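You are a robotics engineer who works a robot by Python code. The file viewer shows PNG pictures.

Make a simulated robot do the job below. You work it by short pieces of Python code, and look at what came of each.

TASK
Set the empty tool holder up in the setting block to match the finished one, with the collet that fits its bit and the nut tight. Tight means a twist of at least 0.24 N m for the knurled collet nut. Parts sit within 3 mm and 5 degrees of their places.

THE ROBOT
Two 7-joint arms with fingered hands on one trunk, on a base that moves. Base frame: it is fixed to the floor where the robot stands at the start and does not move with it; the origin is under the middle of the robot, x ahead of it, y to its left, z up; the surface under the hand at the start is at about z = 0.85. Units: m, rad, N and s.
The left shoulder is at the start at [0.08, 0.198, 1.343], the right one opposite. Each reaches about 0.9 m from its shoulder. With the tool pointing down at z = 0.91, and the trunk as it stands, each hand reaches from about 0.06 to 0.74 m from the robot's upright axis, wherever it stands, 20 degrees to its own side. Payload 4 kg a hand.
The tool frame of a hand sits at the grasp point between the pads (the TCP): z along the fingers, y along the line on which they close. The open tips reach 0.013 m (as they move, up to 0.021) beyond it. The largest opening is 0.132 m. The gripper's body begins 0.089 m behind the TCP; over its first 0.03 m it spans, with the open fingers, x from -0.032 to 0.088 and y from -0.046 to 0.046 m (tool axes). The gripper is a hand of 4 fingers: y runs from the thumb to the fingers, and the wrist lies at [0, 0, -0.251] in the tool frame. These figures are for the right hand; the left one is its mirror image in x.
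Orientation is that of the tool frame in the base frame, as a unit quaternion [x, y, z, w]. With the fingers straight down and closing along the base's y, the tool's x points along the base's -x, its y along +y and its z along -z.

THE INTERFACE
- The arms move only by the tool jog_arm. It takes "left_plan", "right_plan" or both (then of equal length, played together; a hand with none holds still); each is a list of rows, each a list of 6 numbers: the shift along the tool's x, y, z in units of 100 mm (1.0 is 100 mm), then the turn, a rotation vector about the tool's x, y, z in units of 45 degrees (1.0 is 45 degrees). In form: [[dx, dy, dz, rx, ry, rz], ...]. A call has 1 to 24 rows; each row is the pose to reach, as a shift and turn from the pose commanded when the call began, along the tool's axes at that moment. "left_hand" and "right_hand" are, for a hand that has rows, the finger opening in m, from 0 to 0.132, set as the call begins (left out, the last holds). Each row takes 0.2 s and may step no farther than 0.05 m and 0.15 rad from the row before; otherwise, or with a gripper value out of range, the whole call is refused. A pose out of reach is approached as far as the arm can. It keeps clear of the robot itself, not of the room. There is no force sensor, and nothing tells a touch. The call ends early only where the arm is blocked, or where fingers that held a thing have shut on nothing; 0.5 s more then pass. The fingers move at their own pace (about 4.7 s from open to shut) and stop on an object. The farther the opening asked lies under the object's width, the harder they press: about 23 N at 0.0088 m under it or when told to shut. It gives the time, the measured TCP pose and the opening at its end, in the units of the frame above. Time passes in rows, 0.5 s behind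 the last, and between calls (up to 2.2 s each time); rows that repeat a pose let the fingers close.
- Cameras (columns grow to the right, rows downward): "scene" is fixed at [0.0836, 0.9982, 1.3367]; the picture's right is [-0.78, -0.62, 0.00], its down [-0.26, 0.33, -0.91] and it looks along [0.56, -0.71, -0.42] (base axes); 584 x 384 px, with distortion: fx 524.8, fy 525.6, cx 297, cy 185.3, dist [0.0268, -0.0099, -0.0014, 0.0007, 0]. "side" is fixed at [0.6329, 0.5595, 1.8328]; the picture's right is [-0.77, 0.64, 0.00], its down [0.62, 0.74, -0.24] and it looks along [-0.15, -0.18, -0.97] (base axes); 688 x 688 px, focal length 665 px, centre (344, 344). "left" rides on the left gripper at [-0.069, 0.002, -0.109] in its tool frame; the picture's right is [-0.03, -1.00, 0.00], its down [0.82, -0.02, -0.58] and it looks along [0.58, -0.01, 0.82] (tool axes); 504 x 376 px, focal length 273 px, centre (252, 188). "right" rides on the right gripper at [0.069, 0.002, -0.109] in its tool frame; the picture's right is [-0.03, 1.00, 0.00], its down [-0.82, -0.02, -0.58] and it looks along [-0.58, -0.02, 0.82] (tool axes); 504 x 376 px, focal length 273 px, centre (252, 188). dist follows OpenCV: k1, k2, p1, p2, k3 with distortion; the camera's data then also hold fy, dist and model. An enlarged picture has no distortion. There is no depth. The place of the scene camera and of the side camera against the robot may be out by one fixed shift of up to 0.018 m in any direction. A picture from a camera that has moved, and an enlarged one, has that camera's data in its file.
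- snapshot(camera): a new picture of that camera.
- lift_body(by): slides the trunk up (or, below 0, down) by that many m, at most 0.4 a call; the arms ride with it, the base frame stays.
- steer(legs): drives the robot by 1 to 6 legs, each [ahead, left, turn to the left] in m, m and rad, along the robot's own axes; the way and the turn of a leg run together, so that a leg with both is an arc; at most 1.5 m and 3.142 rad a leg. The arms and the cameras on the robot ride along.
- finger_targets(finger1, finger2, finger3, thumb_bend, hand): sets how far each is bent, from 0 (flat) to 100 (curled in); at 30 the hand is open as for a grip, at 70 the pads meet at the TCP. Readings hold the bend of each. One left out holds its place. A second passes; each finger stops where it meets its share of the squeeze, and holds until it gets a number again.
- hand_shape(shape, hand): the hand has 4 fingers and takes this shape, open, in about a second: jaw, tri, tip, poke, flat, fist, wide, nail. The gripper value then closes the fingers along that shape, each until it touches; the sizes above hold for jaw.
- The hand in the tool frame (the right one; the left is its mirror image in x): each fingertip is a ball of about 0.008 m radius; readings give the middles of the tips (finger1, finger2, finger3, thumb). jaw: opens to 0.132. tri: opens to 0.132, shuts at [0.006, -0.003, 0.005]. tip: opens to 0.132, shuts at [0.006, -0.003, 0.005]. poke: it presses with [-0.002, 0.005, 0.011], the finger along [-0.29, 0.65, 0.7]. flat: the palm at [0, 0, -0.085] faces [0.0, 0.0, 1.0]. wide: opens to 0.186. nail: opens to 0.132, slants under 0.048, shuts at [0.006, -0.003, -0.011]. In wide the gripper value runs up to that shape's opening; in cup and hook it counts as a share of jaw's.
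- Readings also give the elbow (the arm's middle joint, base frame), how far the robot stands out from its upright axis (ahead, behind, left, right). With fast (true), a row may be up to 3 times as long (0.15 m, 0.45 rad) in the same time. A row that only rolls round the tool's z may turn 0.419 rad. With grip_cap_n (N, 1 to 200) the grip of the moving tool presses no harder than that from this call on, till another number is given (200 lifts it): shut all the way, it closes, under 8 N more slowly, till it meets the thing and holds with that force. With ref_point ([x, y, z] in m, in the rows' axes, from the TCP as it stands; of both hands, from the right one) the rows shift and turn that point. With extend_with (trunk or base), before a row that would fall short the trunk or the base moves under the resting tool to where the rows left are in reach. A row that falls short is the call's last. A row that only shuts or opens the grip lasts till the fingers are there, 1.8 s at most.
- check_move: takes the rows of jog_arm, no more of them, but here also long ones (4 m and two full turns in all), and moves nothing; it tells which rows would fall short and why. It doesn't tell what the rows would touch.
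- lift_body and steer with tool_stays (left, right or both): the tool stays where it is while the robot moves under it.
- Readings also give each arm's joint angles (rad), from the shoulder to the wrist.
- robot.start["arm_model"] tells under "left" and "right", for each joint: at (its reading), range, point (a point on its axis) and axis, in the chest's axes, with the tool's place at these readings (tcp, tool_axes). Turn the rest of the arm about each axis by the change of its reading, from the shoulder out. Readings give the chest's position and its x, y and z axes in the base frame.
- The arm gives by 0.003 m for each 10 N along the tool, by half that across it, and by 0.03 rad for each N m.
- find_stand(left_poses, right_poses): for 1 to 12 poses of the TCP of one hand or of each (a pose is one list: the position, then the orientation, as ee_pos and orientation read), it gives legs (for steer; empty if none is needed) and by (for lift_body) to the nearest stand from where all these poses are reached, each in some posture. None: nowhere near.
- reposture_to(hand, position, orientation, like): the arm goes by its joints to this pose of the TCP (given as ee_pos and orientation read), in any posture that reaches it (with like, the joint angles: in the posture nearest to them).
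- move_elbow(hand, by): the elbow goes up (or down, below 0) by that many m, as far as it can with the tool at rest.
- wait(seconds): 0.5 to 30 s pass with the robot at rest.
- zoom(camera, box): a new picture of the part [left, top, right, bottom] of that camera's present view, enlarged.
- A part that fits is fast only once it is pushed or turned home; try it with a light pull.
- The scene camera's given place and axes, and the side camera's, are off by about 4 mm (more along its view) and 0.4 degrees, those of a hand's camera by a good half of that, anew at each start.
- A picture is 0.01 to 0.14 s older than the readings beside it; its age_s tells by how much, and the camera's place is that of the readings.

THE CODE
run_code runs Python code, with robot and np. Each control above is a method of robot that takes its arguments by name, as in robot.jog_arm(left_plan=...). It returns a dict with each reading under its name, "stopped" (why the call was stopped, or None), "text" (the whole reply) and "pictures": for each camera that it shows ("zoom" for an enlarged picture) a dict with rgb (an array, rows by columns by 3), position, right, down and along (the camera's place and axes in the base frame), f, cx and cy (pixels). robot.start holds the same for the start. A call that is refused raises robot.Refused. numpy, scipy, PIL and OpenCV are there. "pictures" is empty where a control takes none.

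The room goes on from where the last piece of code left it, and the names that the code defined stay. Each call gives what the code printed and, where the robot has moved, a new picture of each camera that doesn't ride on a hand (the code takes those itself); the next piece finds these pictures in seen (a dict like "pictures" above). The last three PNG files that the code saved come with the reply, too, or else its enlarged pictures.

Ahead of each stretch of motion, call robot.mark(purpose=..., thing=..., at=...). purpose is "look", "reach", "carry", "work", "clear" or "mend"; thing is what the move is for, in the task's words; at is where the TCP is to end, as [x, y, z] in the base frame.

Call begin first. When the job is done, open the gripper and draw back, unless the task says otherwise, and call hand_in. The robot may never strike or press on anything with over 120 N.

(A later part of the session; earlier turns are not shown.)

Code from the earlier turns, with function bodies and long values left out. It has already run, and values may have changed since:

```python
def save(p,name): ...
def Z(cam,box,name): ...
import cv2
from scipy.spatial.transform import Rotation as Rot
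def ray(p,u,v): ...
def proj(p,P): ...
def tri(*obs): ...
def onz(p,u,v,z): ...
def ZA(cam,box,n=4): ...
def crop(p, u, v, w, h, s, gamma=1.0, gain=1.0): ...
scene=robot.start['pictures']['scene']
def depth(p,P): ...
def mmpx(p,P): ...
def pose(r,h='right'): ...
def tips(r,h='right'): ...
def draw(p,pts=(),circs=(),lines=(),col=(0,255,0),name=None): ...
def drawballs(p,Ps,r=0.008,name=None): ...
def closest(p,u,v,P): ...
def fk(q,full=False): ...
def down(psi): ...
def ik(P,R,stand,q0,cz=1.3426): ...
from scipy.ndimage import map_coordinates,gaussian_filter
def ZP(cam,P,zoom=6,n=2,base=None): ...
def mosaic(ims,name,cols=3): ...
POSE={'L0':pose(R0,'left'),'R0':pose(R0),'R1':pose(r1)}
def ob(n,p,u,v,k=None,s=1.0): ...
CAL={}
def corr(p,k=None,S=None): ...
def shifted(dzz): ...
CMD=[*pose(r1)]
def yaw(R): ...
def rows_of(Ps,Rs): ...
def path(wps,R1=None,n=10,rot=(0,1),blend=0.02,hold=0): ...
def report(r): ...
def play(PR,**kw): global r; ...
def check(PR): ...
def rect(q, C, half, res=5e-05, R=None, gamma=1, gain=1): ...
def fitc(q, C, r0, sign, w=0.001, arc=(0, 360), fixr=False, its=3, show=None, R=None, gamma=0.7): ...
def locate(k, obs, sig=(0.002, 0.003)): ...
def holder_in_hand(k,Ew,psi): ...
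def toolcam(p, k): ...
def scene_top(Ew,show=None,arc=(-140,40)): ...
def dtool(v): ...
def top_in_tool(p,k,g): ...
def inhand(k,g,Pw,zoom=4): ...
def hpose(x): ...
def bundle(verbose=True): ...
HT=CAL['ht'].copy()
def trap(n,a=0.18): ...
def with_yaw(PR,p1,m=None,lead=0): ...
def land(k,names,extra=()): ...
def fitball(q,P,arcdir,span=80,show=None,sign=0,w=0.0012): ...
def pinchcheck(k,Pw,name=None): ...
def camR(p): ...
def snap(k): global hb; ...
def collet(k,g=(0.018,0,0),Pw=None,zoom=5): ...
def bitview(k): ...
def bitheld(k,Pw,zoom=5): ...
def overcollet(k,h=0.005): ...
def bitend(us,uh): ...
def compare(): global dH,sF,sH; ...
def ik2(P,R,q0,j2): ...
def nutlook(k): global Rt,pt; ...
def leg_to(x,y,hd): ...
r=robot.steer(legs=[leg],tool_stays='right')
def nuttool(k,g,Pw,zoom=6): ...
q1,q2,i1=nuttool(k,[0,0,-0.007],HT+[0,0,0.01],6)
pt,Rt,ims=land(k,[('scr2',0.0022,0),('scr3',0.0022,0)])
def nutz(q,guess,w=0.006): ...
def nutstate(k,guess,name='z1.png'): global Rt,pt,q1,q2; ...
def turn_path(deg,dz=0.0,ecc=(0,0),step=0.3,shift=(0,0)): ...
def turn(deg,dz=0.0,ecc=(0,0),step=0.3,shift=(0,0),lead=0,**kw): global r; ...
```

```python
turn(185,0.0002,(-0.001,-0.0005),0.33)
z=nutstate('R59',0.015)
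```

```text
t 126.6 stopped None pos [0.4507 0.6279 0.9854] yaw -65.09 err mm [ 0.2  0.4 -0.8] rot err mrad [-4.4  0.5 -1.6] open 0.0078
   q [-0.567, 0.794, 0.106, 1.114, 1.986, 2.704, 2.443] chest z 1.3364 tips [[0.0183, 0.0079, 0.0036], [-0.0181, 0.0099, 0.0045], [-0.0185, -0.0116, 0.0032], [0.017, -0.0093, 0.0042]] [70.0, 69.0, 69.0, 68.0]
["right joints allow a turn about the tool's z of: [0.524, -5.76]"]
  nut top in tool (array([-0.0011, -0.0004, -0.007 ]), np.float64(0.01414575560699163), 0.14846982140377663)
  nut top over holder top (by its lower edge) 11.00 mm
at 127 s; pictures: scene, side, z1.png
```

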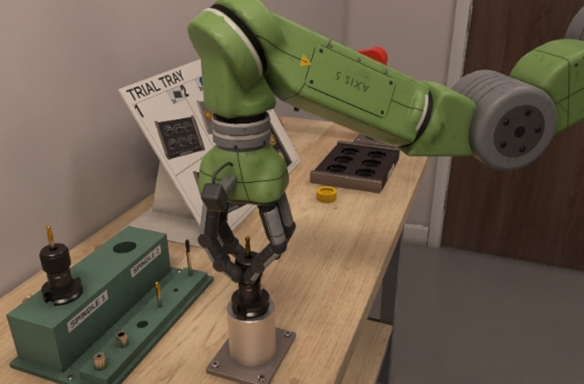

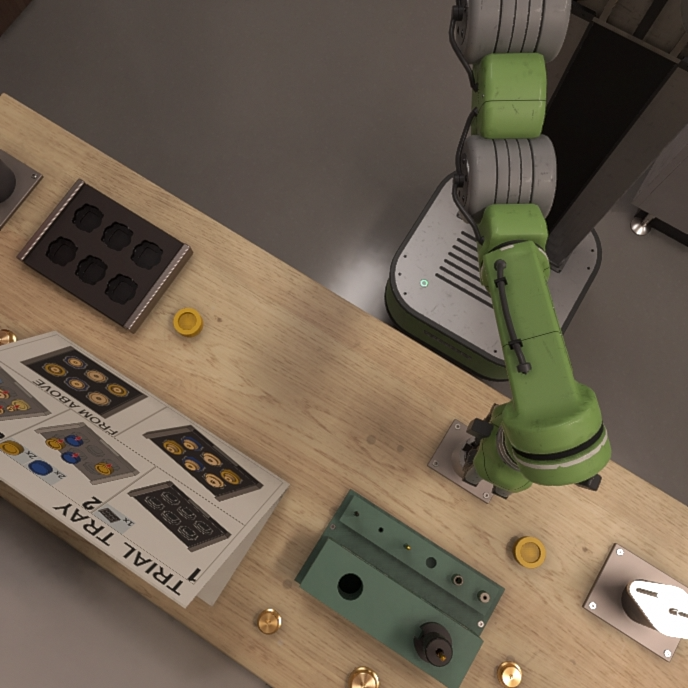

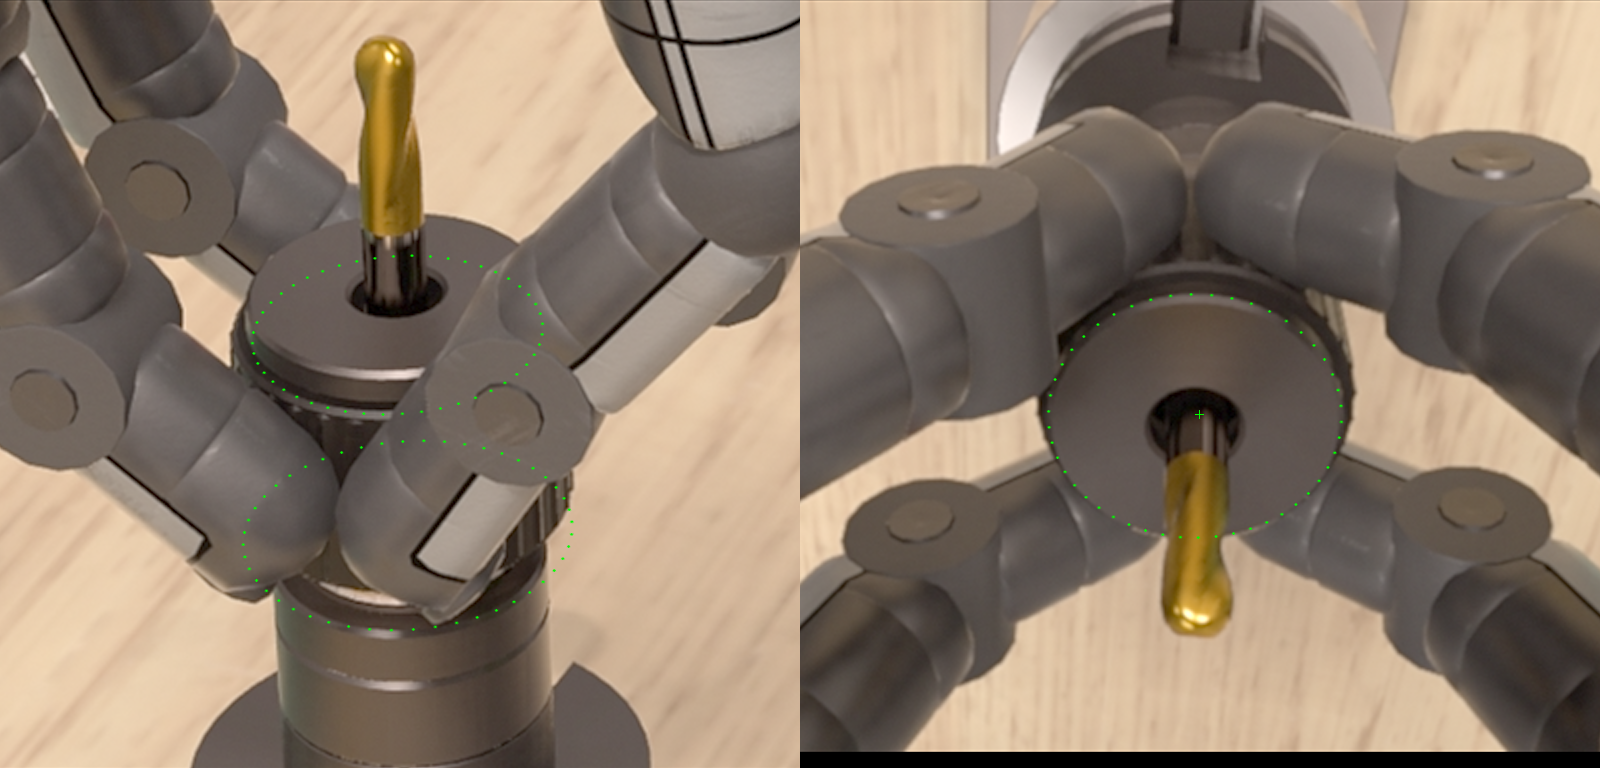

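```python
sh=CMD[1].apply([-0.001,-0.0005,0])[:2]
turn(-315,0.0005,(0,0),0.40,shift=sh,lead=3,right_hand=0.027)
def nutstate(k,guess,name='z1.png',w=0.002):
    global q1,q2
    q1,q2,i1=nuttool(k,[0,0,-0.007],HT+[0,0,0.005],6)
    z=nutz(q1,guess,w);print('  nut top over holder top (by its lower edge) %.2f mm'%(z*1000))
    im=[draw(q1,circs=[(HT+[0,0,z],0.0139),(HT+[0,0,z-0.023],0.016)]),i1[1]]
    if name:mosaic(im,name)
    return z
z=nutstate('R60',0.015)
```

```text
t 131.7 stopped None pos [0.4505 0.6276 0.987 ] yaw -109.63 err mm [-0.   1.2  0.3] rot err mrad [-5.6  1.   6.4] open 0.0273
   q [-0.567, 0.55, 0.92, 0.311, 2.344, 2.231, -2.707] chest z 1.3364 tips [[0.0186, 0.0221, 0.0045], [-0.0182, 0.0222, 0.0049], [-0.0182, -0.0215, 0.0052], [0.0185, -0.0223, 0.0051]] [62.0, 62.0, 62.0, 62.0]
["right joints allow a turn about the tool's z of: [5.934, -0.349]"]
  nut top in tool (array([-0.0018, -0.0001, -0.007 ]), np.float64(0.01410211336642825), 0.1897760666973447)
  nut top over holder top (by its lower edge) 15.12 mm
at 132 s; pictures: scene, side, z1.png
```

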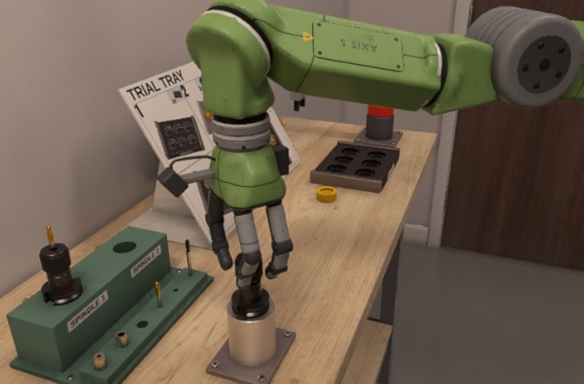

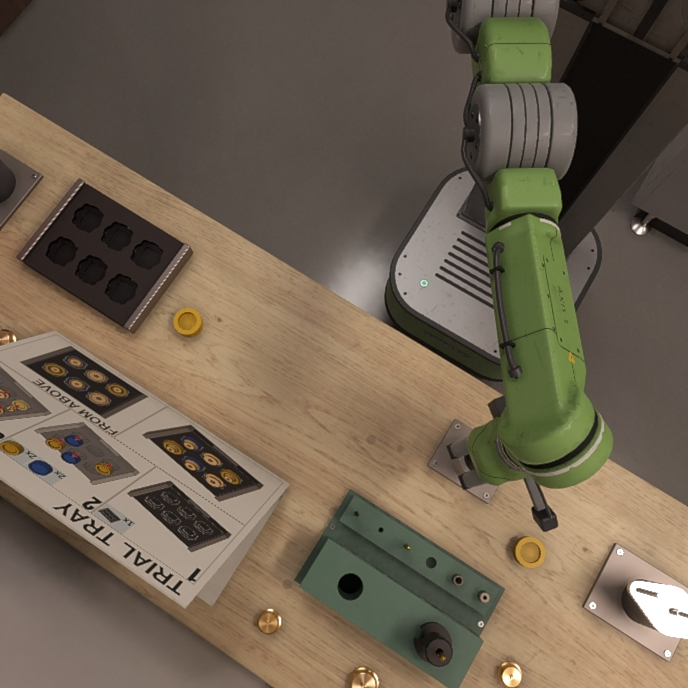

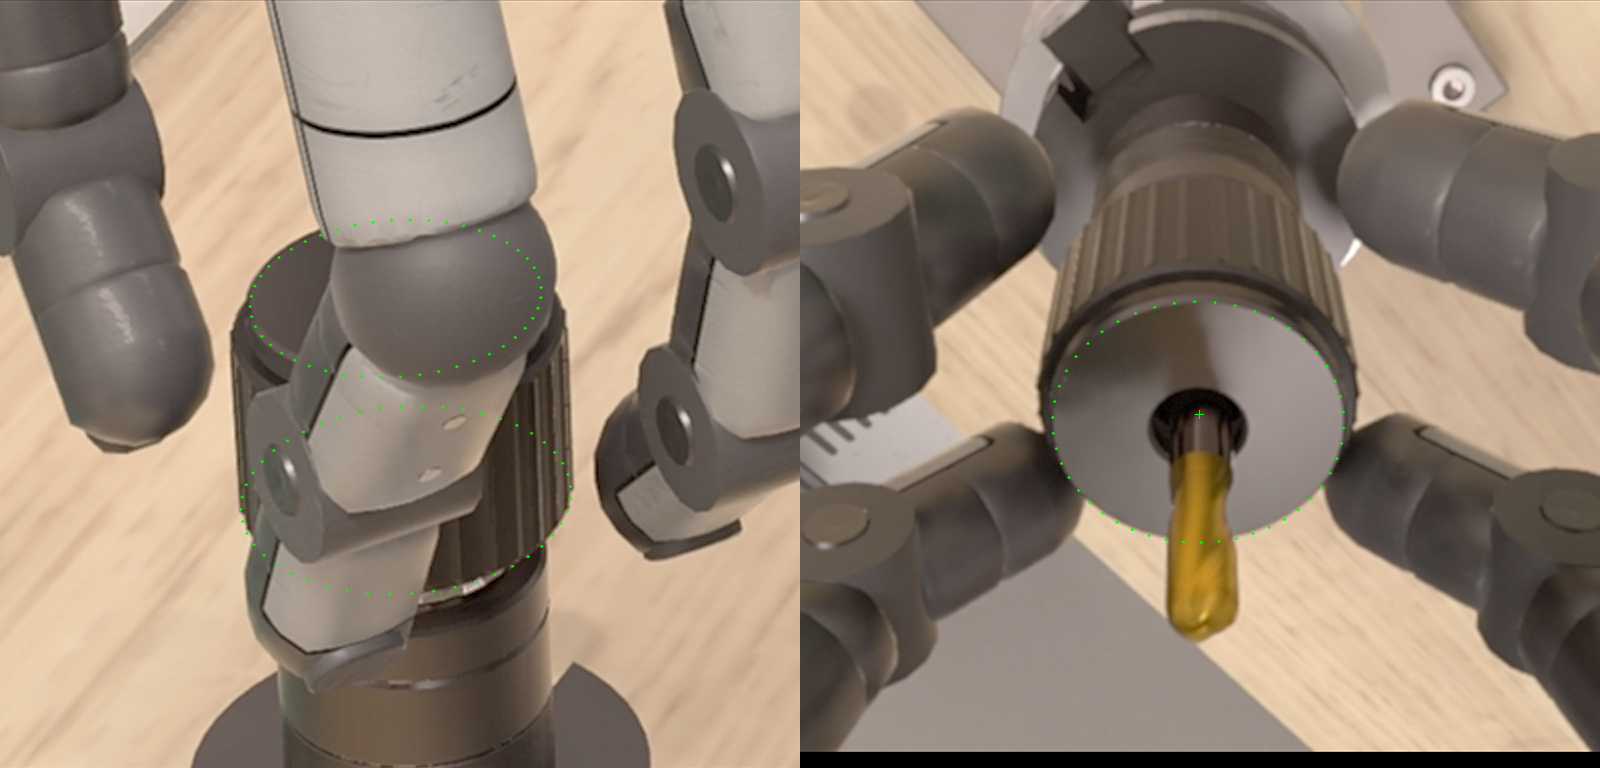

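```python
turn(320,-0.0016,(-0.0005,-0.0003),0.38,lead=4,right_hand=0.0)
z=nutstate('R61',0.0138,'z1.png',0.0012)
```

```text
t 137.4 stopped None pos [0.4491 0.6289 0.9844] yaw -69.89 err mm [-1.1  2.3 -0.7] rot err mrad [-1.1 -1.6  1.9] open 0.0066
   q [-0.567, 0.806, 0.058, 1.154, 1.983, 2.709, 2.524] chest z 1.3356 tips [[0.0181, 0.0094, 0.0045], [-0.0171, 0.009, 0.0046], [-0.0183, -0.0099, 0.0037], [0.0185, -0.0079, 0.0038]] [70.0, 70.0, 69.0, 69.0]
["right joints allow a turn about the tool's z of: [0.349, -5.934]"]
  nut top in tool (array([-0.0023, -0.    , -0.007 ]), np.float64(0.014246109925277913), 0.16030337181520934)
  nut top over holder top (by its lower edge) 14.04 mm
at 138 s; pictures: scene, side, z1.png
```

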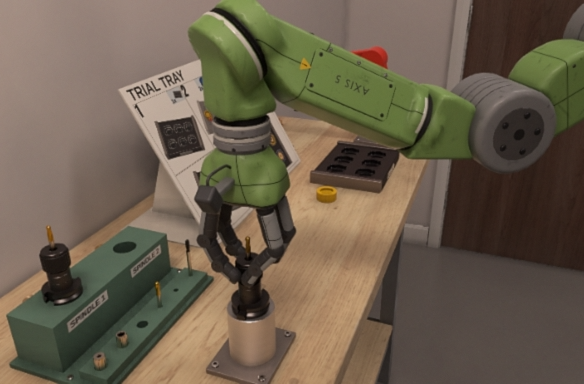

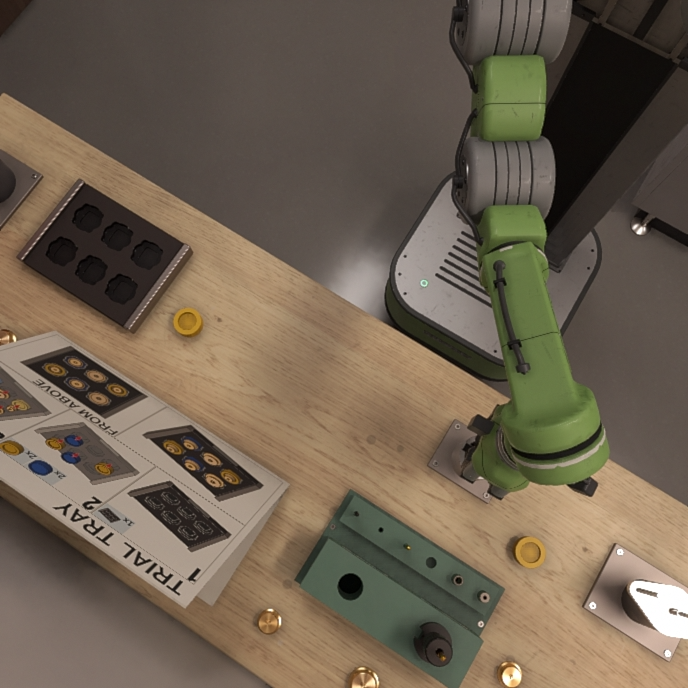

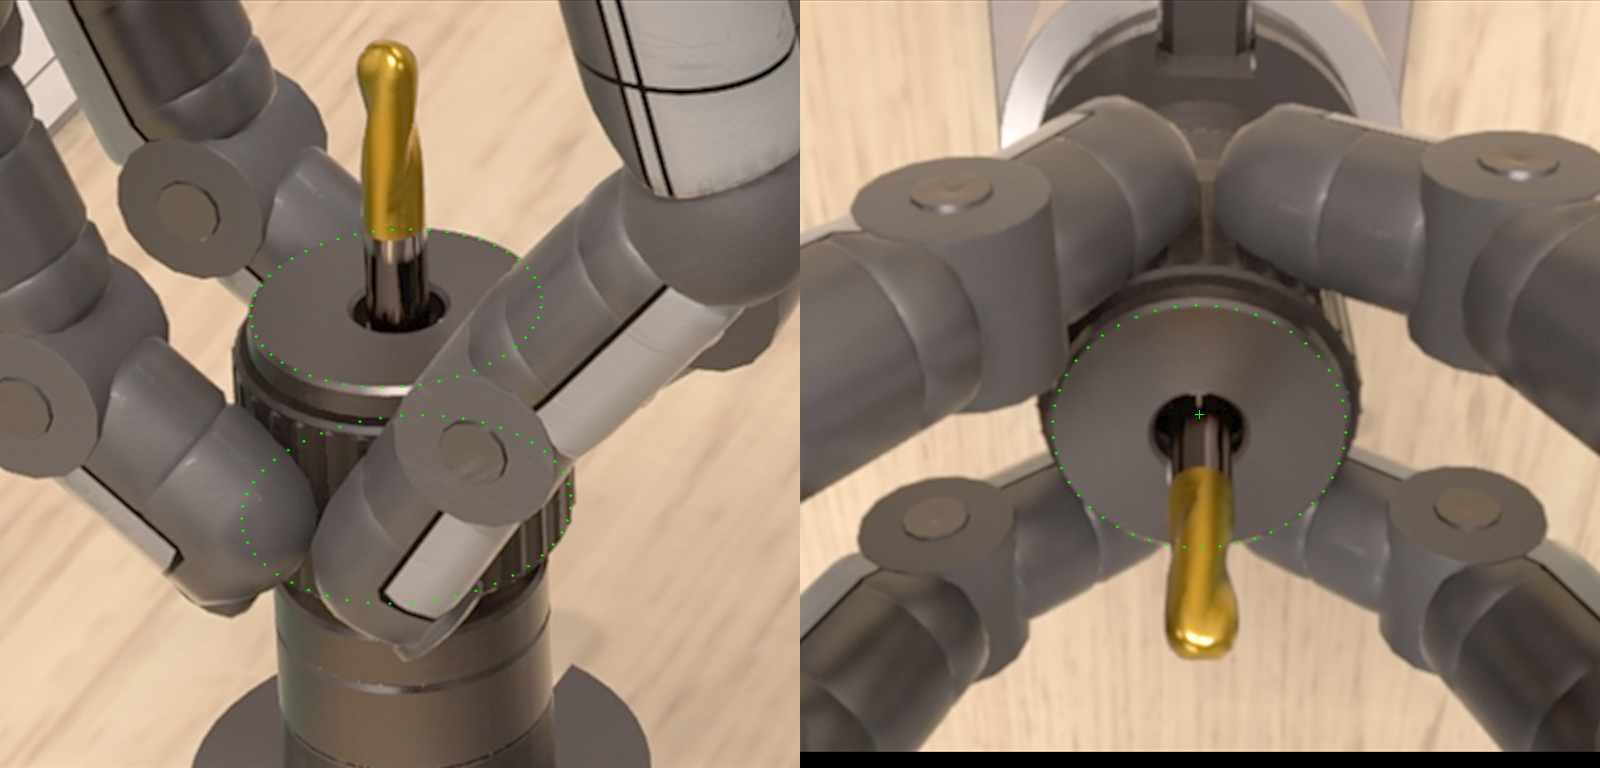

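```python
def knurl(k):
    # knurl as seen between the near fingers, and bit band to nut top in the scene camera
    snap(k);a=ZP('right',[0.012,0,0.0],6,3,toolcam(hb,k));return crop(a,252,188,504,376,1,0.55,1.4)['rgb']
turn(-320,0.0,(-0.0005,-0.0003),0.40,lead=3,right_hand=0.027)
play(path([CMD[0]],n=1),right_hand=0.0)
K=[knurl('R62')]
turn(320,-0.0012,(-0.0005,-0.0003),0.38)
K.append(knurl('R63'));mosaic(K,'z2.png')
z=nutstate('R63',0.0127,'z1.png',0.0012)
```

```text
t 142.4 stopped None pos [0.4493 0.6271 0.9851] yaw -109.79 err mm [-1.2  0.7  0. ] rot err mrad [-2.8  0.5  3.7] open 0.0279
   q [-0.565, 0.536, 0.888, 0.361, 2.34, 2.238, -2.707] chest z 1.3403 tips [[0.0182, 0.0222, 0.0046], [-0.018, 0.0222, 0.0057], [-0.0179, -0.0223, 0.0045], [0.0182, -0.0217, 0.0054]] [62.0, 62.0, 62.0, 61.0]
["right joints allow a turn about the tool's z of: [5.934, -0.349]"]
t 144.1 stopped None pos [0.4485 0.6263 0.9854] yaw -109.79 err mm [-2.  -0.1  0.3] rot err mrad [-3.9  2.1  3.7] open 0.0084
   q [-0.567, 0.534, 0.89, 0.361, 2.339, 2.238, -2.707] chest z 1.3402 tips [[0.0186, 0.0117, 0.0039], [-0.0175, 0.0079, 0.0041], [-0.0177, -0.0082, 0.0055], [0.0191, -0.0123, 0.0039]] [68.0, 70.0, 70.0, 67.0]
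t 147.9 stopped None pos [0.4492 0.6273 0.9827] yaw -70.05 err mm [-1.   0.7 -1.2] rot err mrad [-7.9 -4.3 -0.9] open 0.0079
   q [-0.569, 0.801, 0.054, 1.147, 2.011, 2.67, 2.56] chest z 1.3403 tips [[0.0186, 0.0117, 0.0039], [-0.0184, 0.0069, 0.0057], [-0.0179, -0.007, 0.0049], [0.0193, -0.0103, 0.0034]] [68.0, 70.0, 70.0, 67.0]
["right joints allow a turn about the tool's z of: [0.349, -5.934]"]
  nut top in tool (array([-0.0002, -0.0004, -0.007 ]), np.float64(0.014487891217658583), 0.11961202732465974)
  nut top over holder top (by its lower edge) 13.89 mm
at 148 s; pictures: scene, side, z2.png, z1.png
```

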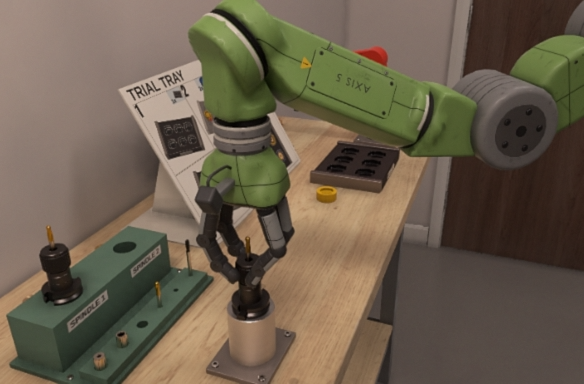

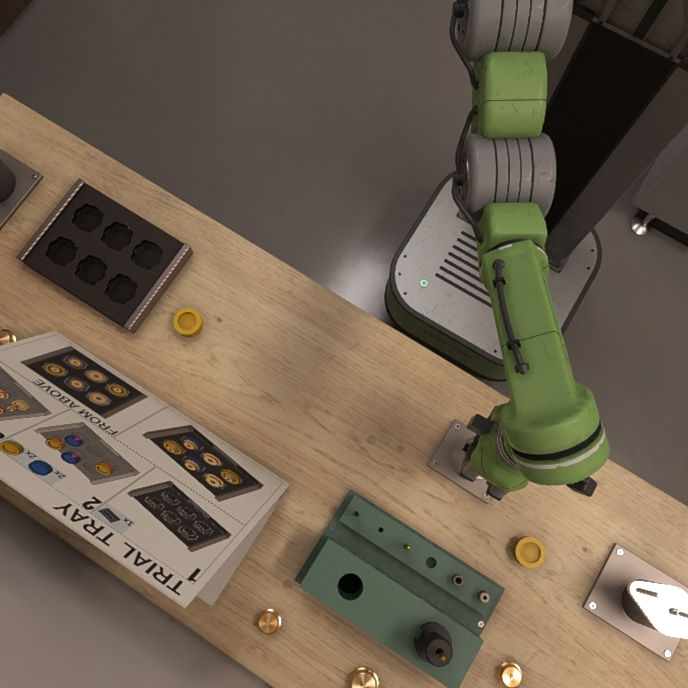

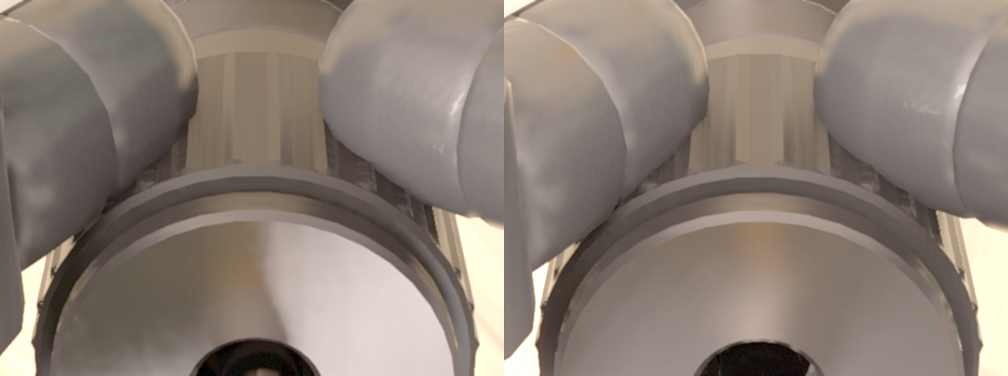

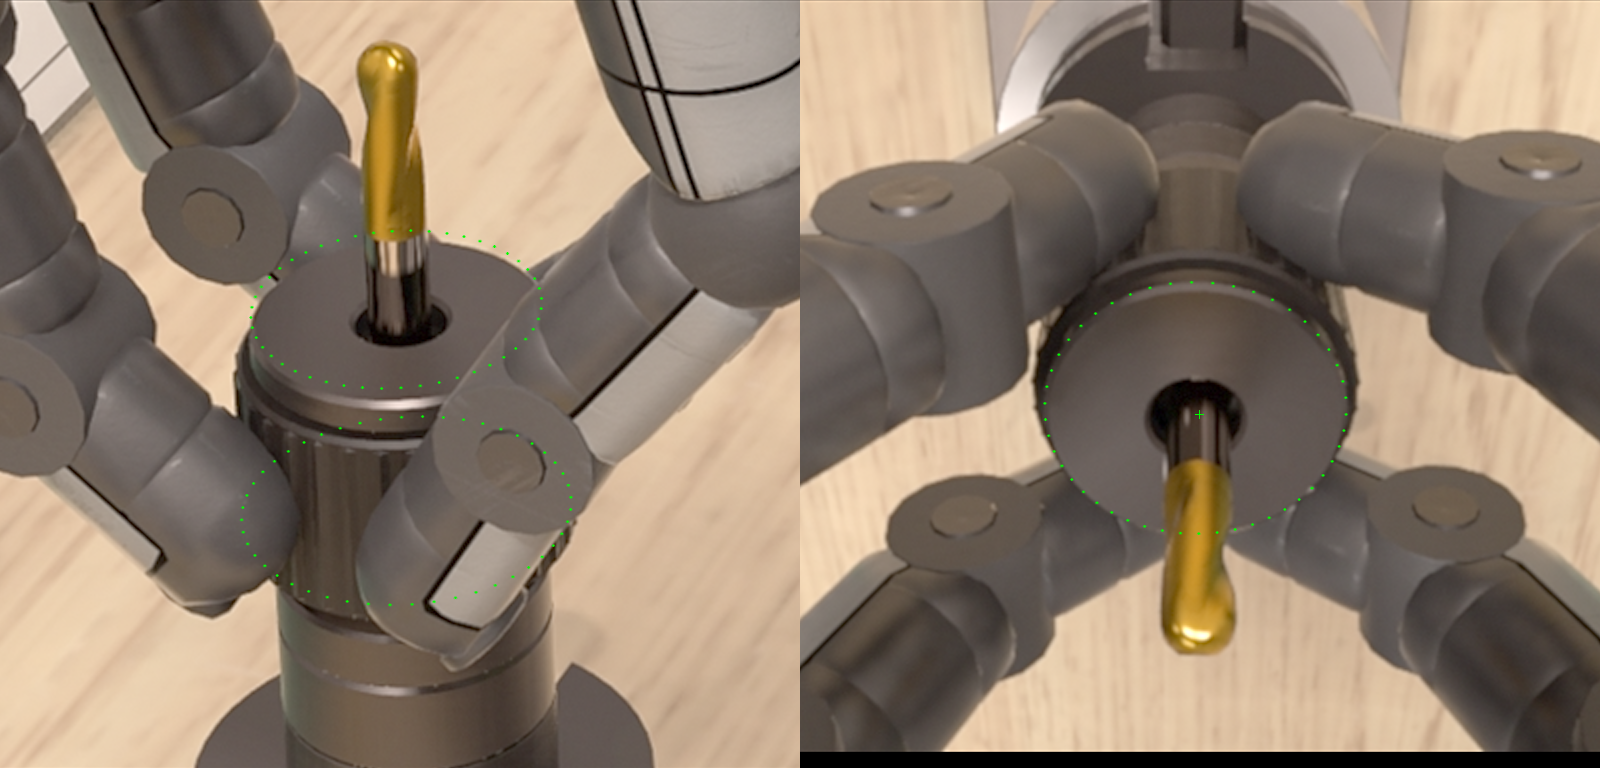

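```python
def trueyaw(k):
    q0=corr(hb,k);obs=[]
    for n in ('scr1','scr2','scr3','scr4'):
        u,v=proj(q0,CAL[n]);d=CAL[n]-HT;d[2]=0;t=POSE[k][1].inv().apply(d)
        if not(12<v<150) or (t[0]<0 and abs(t[1])<0.04):continue
        p=ZP('right',CAL[n],6,1,q0);f=fitc(corr(p,k),CAL[n],0.0023,0,0.0016,its=5)
        if f[2]<0.1 and abs(f[1]-0.0023)<0.0002:obs.append((CAL[n],f[0]))
    if len(obs)<2:return None
    A=np.array([o[0][:2] for o in obs]);Bm=np.array([o[1][:2] for o in obs]);A-=A.mean(0);Bm-=Bm.mean(0)
    da=np.arctan2((Bm[:,0]*A[:,1]-Bm[:,1]*A[:,0]).sum(),(A*Bm).sum())
    return round(1000*((np.radians(yaw(POSE[k][1])-yaw(CMD[1]))+da+np.pi)%(2*np.pi)-np.pi),1),len(obs)
def stage(k):
    kn=knurl(k);print('  yaw lag mrad',trueyaw(k))
    s=ZP('scene',HT+[0,0,0.0],5,2,corr(scene));return kn,crop(s,292,192,336,384,1.5,0.6,1.3)['rgb']
turn(-320,0.0003,(-0.0005,-0.0003),0.40,lead=3,right_hand=0.027,shift=(0.0005,0))
play(path([CMD[0]],n=1),right_hand=0.0,grip_cap_n=14)
St=[stage('R64')]
turn(160,-0.0007,(-0.0005,-0.0003),0.33);St.append(stage('R65'))
mosaic([s[0] for s in St],'z2.png');mosaic([s[1] for s in St],'z1.png')
```

```text
t 153.2 stopped None pos [0.4499 0.6266 0.9829] yaw -109.95 err mm [-1.1  0.2 -1.3] rot err mrad [ 2.3 -3.3  0.9] open 0.0285
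   q [-0.565, 0.532, 0.871, 0.391, 2.337, 2.241, -2.71] chest z 1.3403 tips [[0.018, 0.0205, 0.0051], [-0.0181, 0.0213, 0.0056], [-0.0176, -0.0219, 0.0049], [0.0179, -0.0228, 0.0054]] [62.0, 62.0, 62.0, 61.0]
["right joints allow a turn about the tool's z of: [5.934, -0.349]"]
t 155.4 stopped None pos [0.4505 0.6279 0.983 ] yaw -109.95 err mm [-0.5  1.5 -1.2] rot err mrad [-3.3 -2.3  0.9] open 0.0116
   q [-0.565, 0.538, 0.866, 0.387, 2.335, 2.241, -2.707] chest z 1.3403 tips [[0.018, 0.0102, 0.0036], [-0.0176, 0.0075, 0.0047], [-0.0179, -0.0103, 0.0027], [0.0195, -0.0132, 0.0043]] [69.0, 71.0, 69.0, 66.0]
  yaw lag mrad (np.float64(-0.1), 3)
t 157.9 stopped None pos [0.4488 0.6271 0.9819] yaw 90.00 err mm [-1.5  1.6 -1.6] rot err mrad [ 0.   2.8 -0. ] open 0.011
   q [-0.564, 0.63, 0.459, 0.848, 2.145, 2.519, -0.11] chest z 1.3407 tips [[0.018, 0.0102, 0.0036], [-0.0178, 0.0063, 0.0046], [-0.0181, -0.0082, 0.0038], [0.0195, -0.0132, 0.0043]] [69.0, 71.0, 70.0, 66.0]
["right joints allow a turn about the tool's z of: [3.142, -3.142]"]
  yaw lag mrad (np.float64(-3.1), 2)
at 158 s; pictures: scene, side, z2.png, z1.png
```

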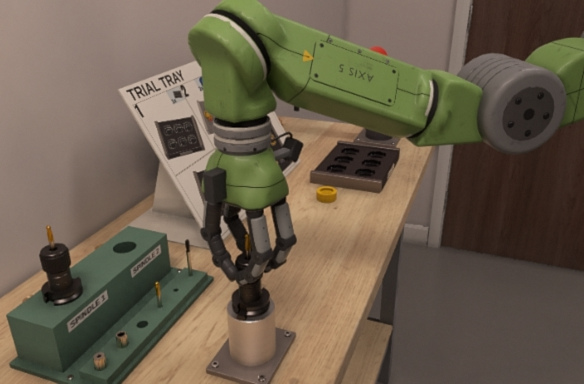

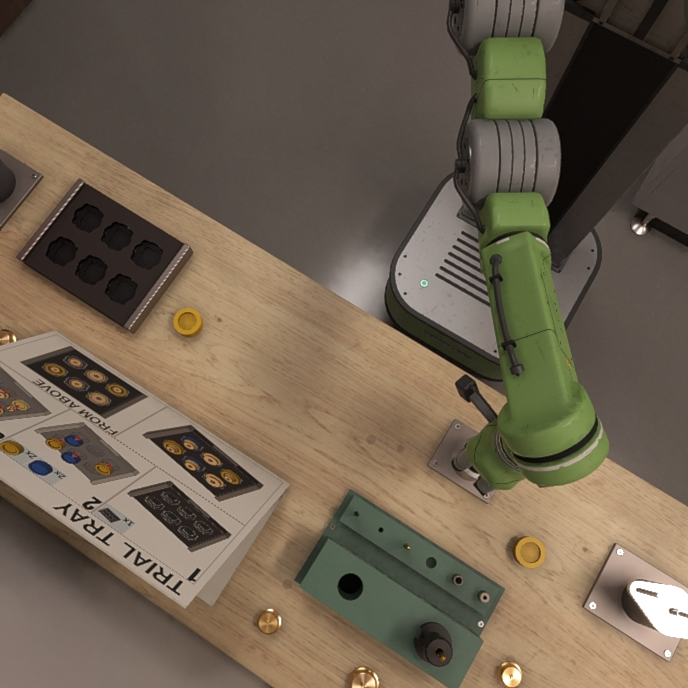

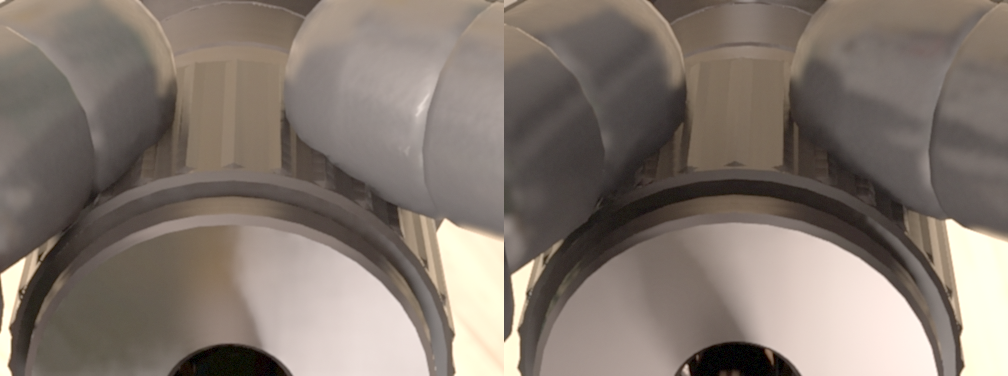

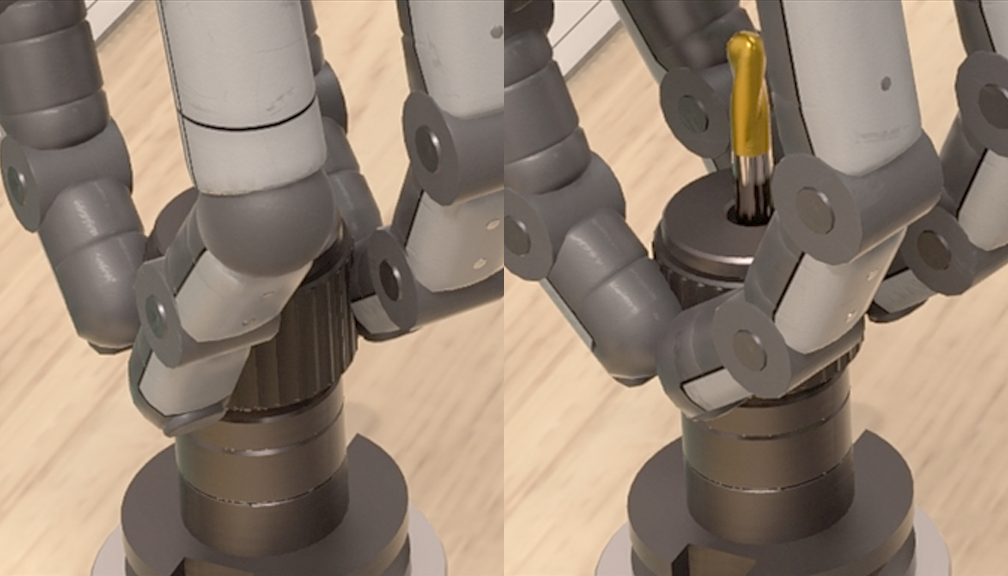

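```python
turn(60,-0.0002,(-0.0005,-0.0003),0.25);St.append(stage('R66'))
mosaic([s[0] for s in St[-2:]],'z2.png');mosaic([s[1] for s in St[-2:]],'z1.png')
```

```text
t 159.6 stopped None pos [0.4493 0.6275 0.9816] yaw 29.91 err mm [-0.7  1.5 -1.7] rot err mrad [ 0.5 -1.9 -1.6] open 0.0109
   q [-0.565, 0.695, 0.29, 0.991, 2.086, 2.592, 0.88] chest z 1.3407 tips [[0.018, 0.0102, 0.0036], [-0.0178, 0.0063, 0.0046], [-0.0181, -0.0082, 0.0038], [0.0195, -0.0132, 0.0043]] [69.0, 71.0, 70.0, 66.0]
["right joints allow a turn about the tool's z of: [2.094, -4.189]"]
  yaw lag mrad (np.float64(-1.9), 3)
at 160 s; pictures: scene, side, z2.png, z1.png
```

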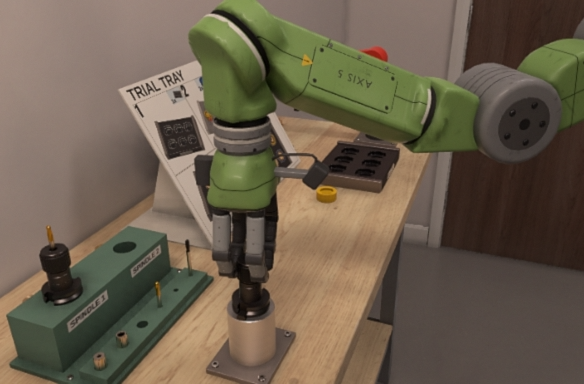

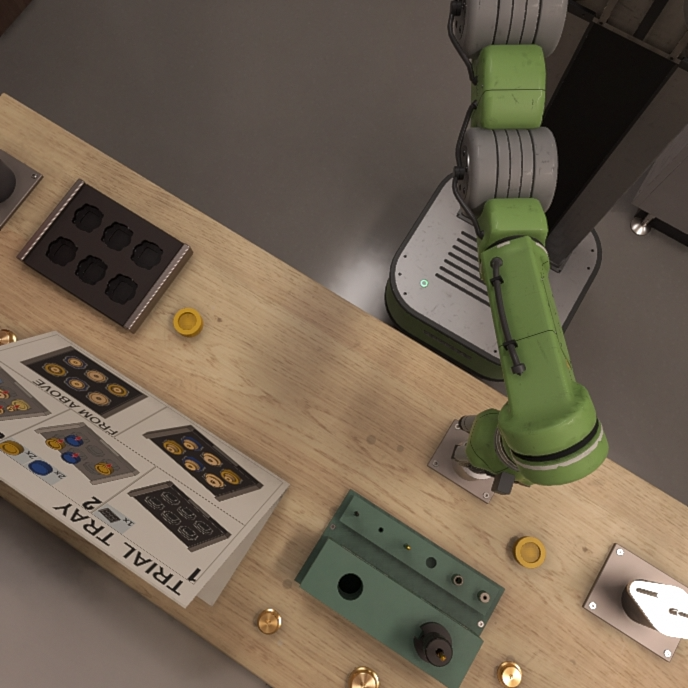

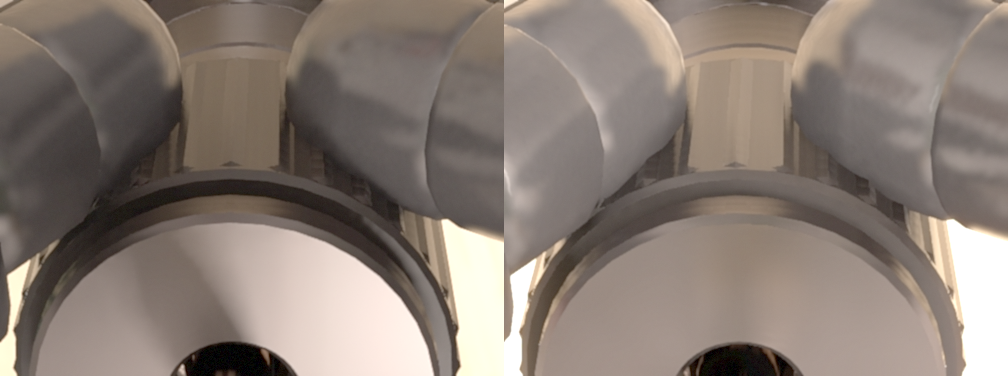

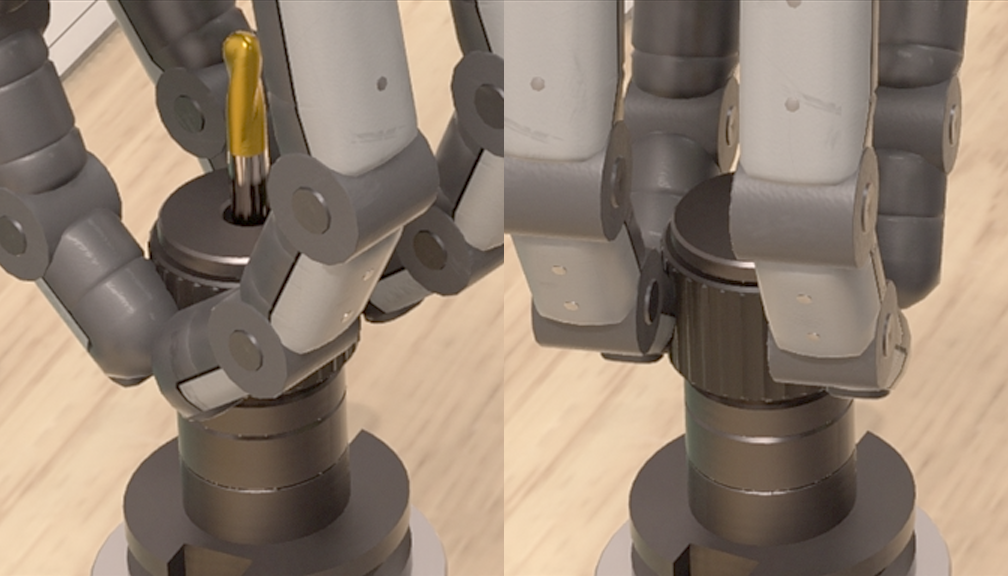

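```python
turn(50,-0.0002,(-0.0005,-0.0003),0.25);St.append(stage('R67'))
lag=((pose(r)[1]*CMD[1].inv()).as_rotvec()[2])
if lag<0.006:
    turn(50,-0.0002,(-0.0005,-0.0003),0.25);St.append(stage('R68'))
mosaic([s[0] for s in St[-3:]],'z2.png');mosaic([s[1] for s in St[-3:]],'z1.png')
```

```text
t 161.1 stopped None pos [0.4505 0.6287 0.9813] yaw -19.92 err mm [ 0.3  2.2 -1.8] rot err mrad [0.3 2.  1.3] open 0.0103
   q [-0.567, 0.754, 0.155, 1.082, 2.051, 2.634, 1.717] chest z 1.3406 tips [[0.018, 0.0102, 0.0036], [-0.0178, 0.0063, 0.0046], [-0.0181, -0.0082, 0.0038], [0.0192, -0.0113, 0.0033]] [70.0, 71.0, 70.0, 66.0]
["right joints allow a turn about the tool's z of: [1.222, -5.061]"]
  yaw lag mrad None
t 162.6 stopped None pos [0.4509 0.6267 0.9812] yaw -70.05 err mm [ 0.2  0.1 -1.7] rot err mrad [-1.6  1.1 -0.9] open 0.0106
   q [-0.565, 0.803, 0.045, 1.152, 2.028, 2.66, 2.567] chest z 1.3407 tips [[0.018, 0.0102, 0.0036], [-0.0179, 0.0066, 0.0033], [-0.0181, -0.0082, 0.0038], [0.0178, -0.0135, 0.0041]] [69.0, 71.0, 70.0, 66.0]
["right joints allow a turn about the tool's z of: [0.349, -5.934]"]
  yaw lag mrad (np.float64(-4.5), 2)
at 163 s; pictures: scene, side, z2.png, z1.png
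```

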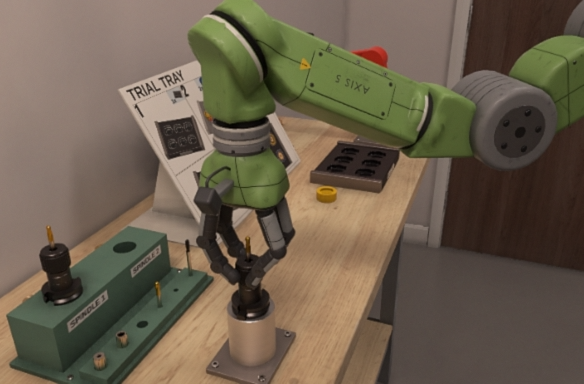

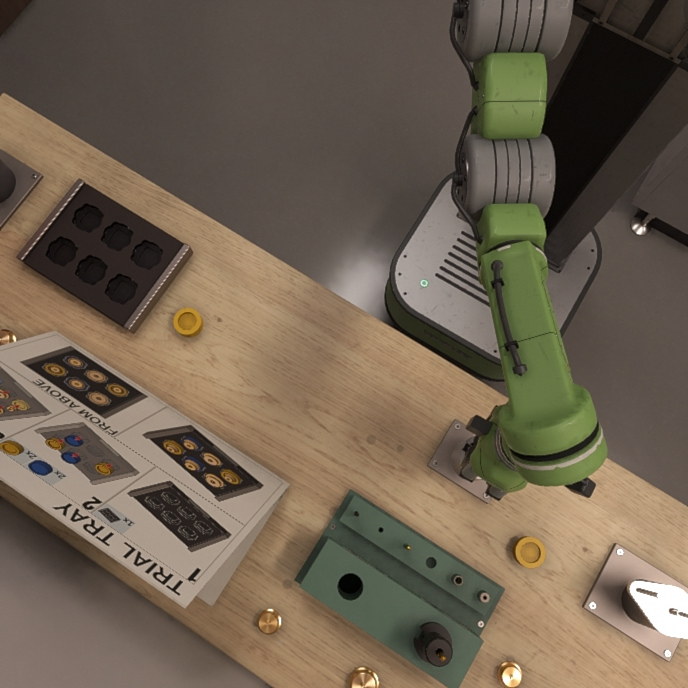

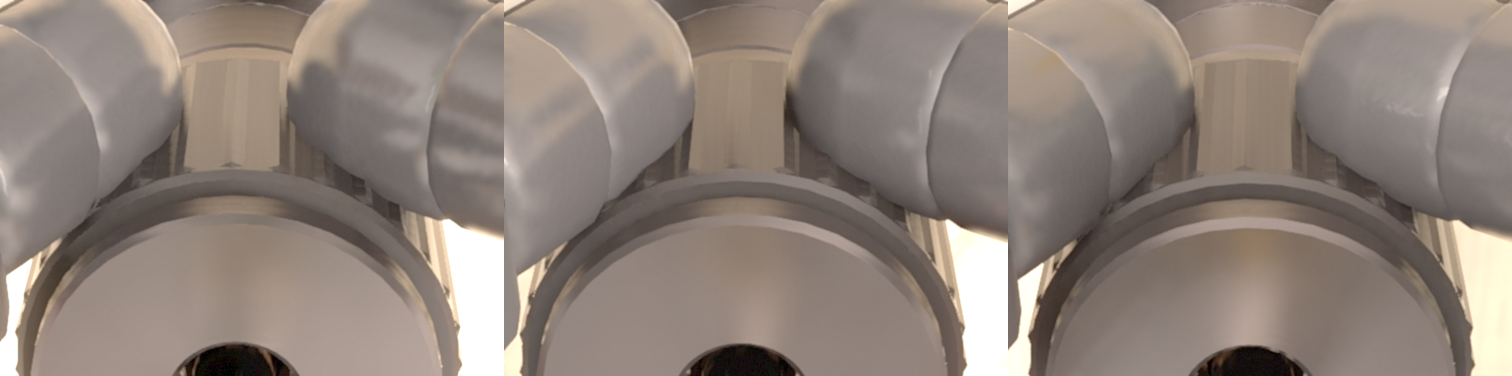

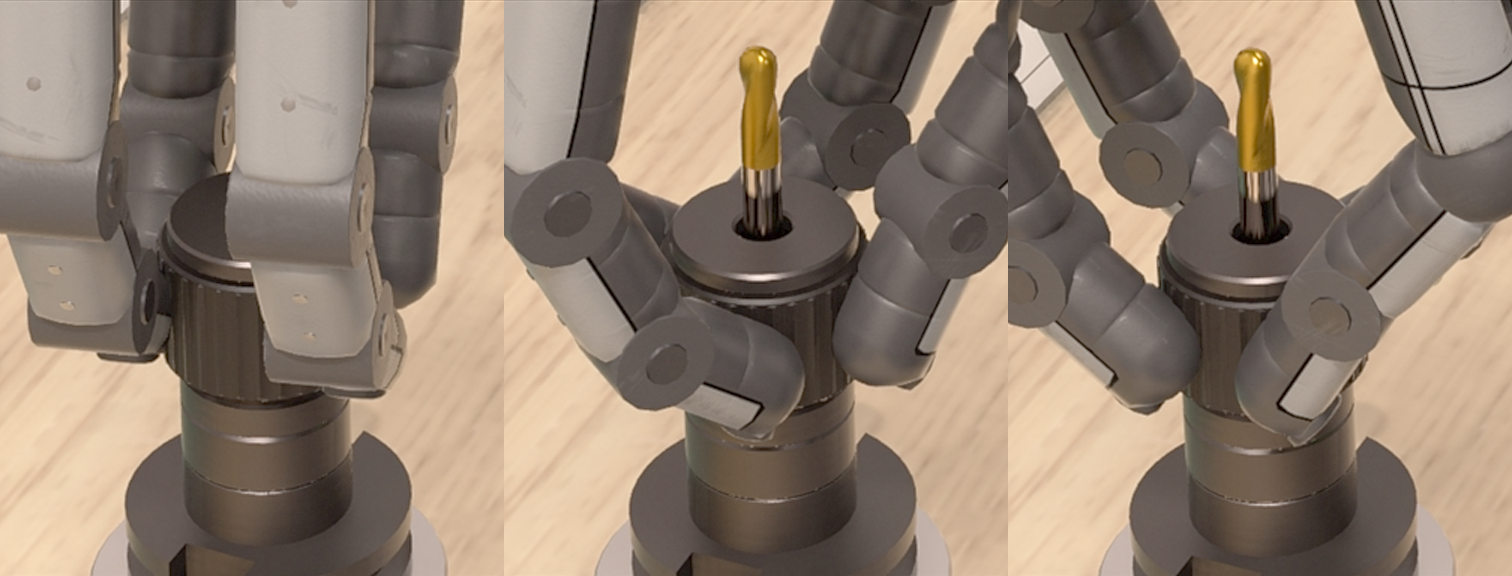

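```python
turn(-205,0.0008,(-0.0005,-0.0003),0.40,lead=3,right_hand=0.027)
def profile(name='z1.png'):
    s=ZP('scene',HT+[0,0,0.002],6,4,corr(scene));q=corr(s);ims=[]
    f=fitc(q,HT+[0,0,0.0115],0.0142,1,0.0015,arc=(-110,20),fixr=True,show=ims)
    F=CAL['fin_nut'];sF=ZP('scene',F+[0,0,-0.008],6,4,corr(scene));qF=corr(sF)
    out=[]
    for qq,A in ((q,HT),(qF,F)):
        d=qq['position']-A;d[2]=0;d/=np.linalg.norm(d);lat=np.array([-d[1],d[0],0]);cols=[]
        for rad in (0.003,0.0145,0.016,0.0135):
            zs=np.arange(1.028,0.94,-0.0001);ts=np.arange(-0.002,0.002,0.00005)
            P=np.array([A[0],A[1],0])+zs[:,None,None]*np.array([0,0,1.])+ts[None,:,None]*lat+np.sqrt(rad**2-ts**2)[None,:,None]*d
            uv=proj(qq,P.reshape(-1,3)).astype(np.float32).reshape(len(zs),len(ts),2)
            cols.append(255*np.clip(cv2.remap(np.float32(qq['rgb']),uv[...,0],uv[...,1],cv2.INTER_CUBIC)/200,0,1)**0.55)
        out.append(cols)
    im=np.ascontiguousarray(np.hstack([np.hstack([a_,b_,np.full((a_.shape[0],30,3),255)]) for a_,b_ in zip(*out)]).astype(np.uint8))
    mosaic([im,crop(q,292,192,300,384,2.2,0.6,1.3)['rgb']],name)
profile()
```

```text
t 167.4 stopped None pos [0.4498 0.6269 0.9828] yaw 134.97 err mm [-0.9  1.4 -0.9] rot err mrad [-3.1 -7.4 -0.5] open 0.0301
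   q [-0.567, 0.586, 0.586, 0.733, 2.192, 2.445, -0.84] chest z 1.3394 tips [[0.0176, 0.0218, 0.0054], [-0.0183, 0.0221, 0.0046], [-0.0175, -0.022, 0.0044], [0.0187, -0.0228, 0.0056]] [62.0, 62.0, 62.0, 61.0]
["right joints allow a turn about the tool's z of: [4.014, -2.269]"]
at 167 s; pictures: scene, side, z1.png
```

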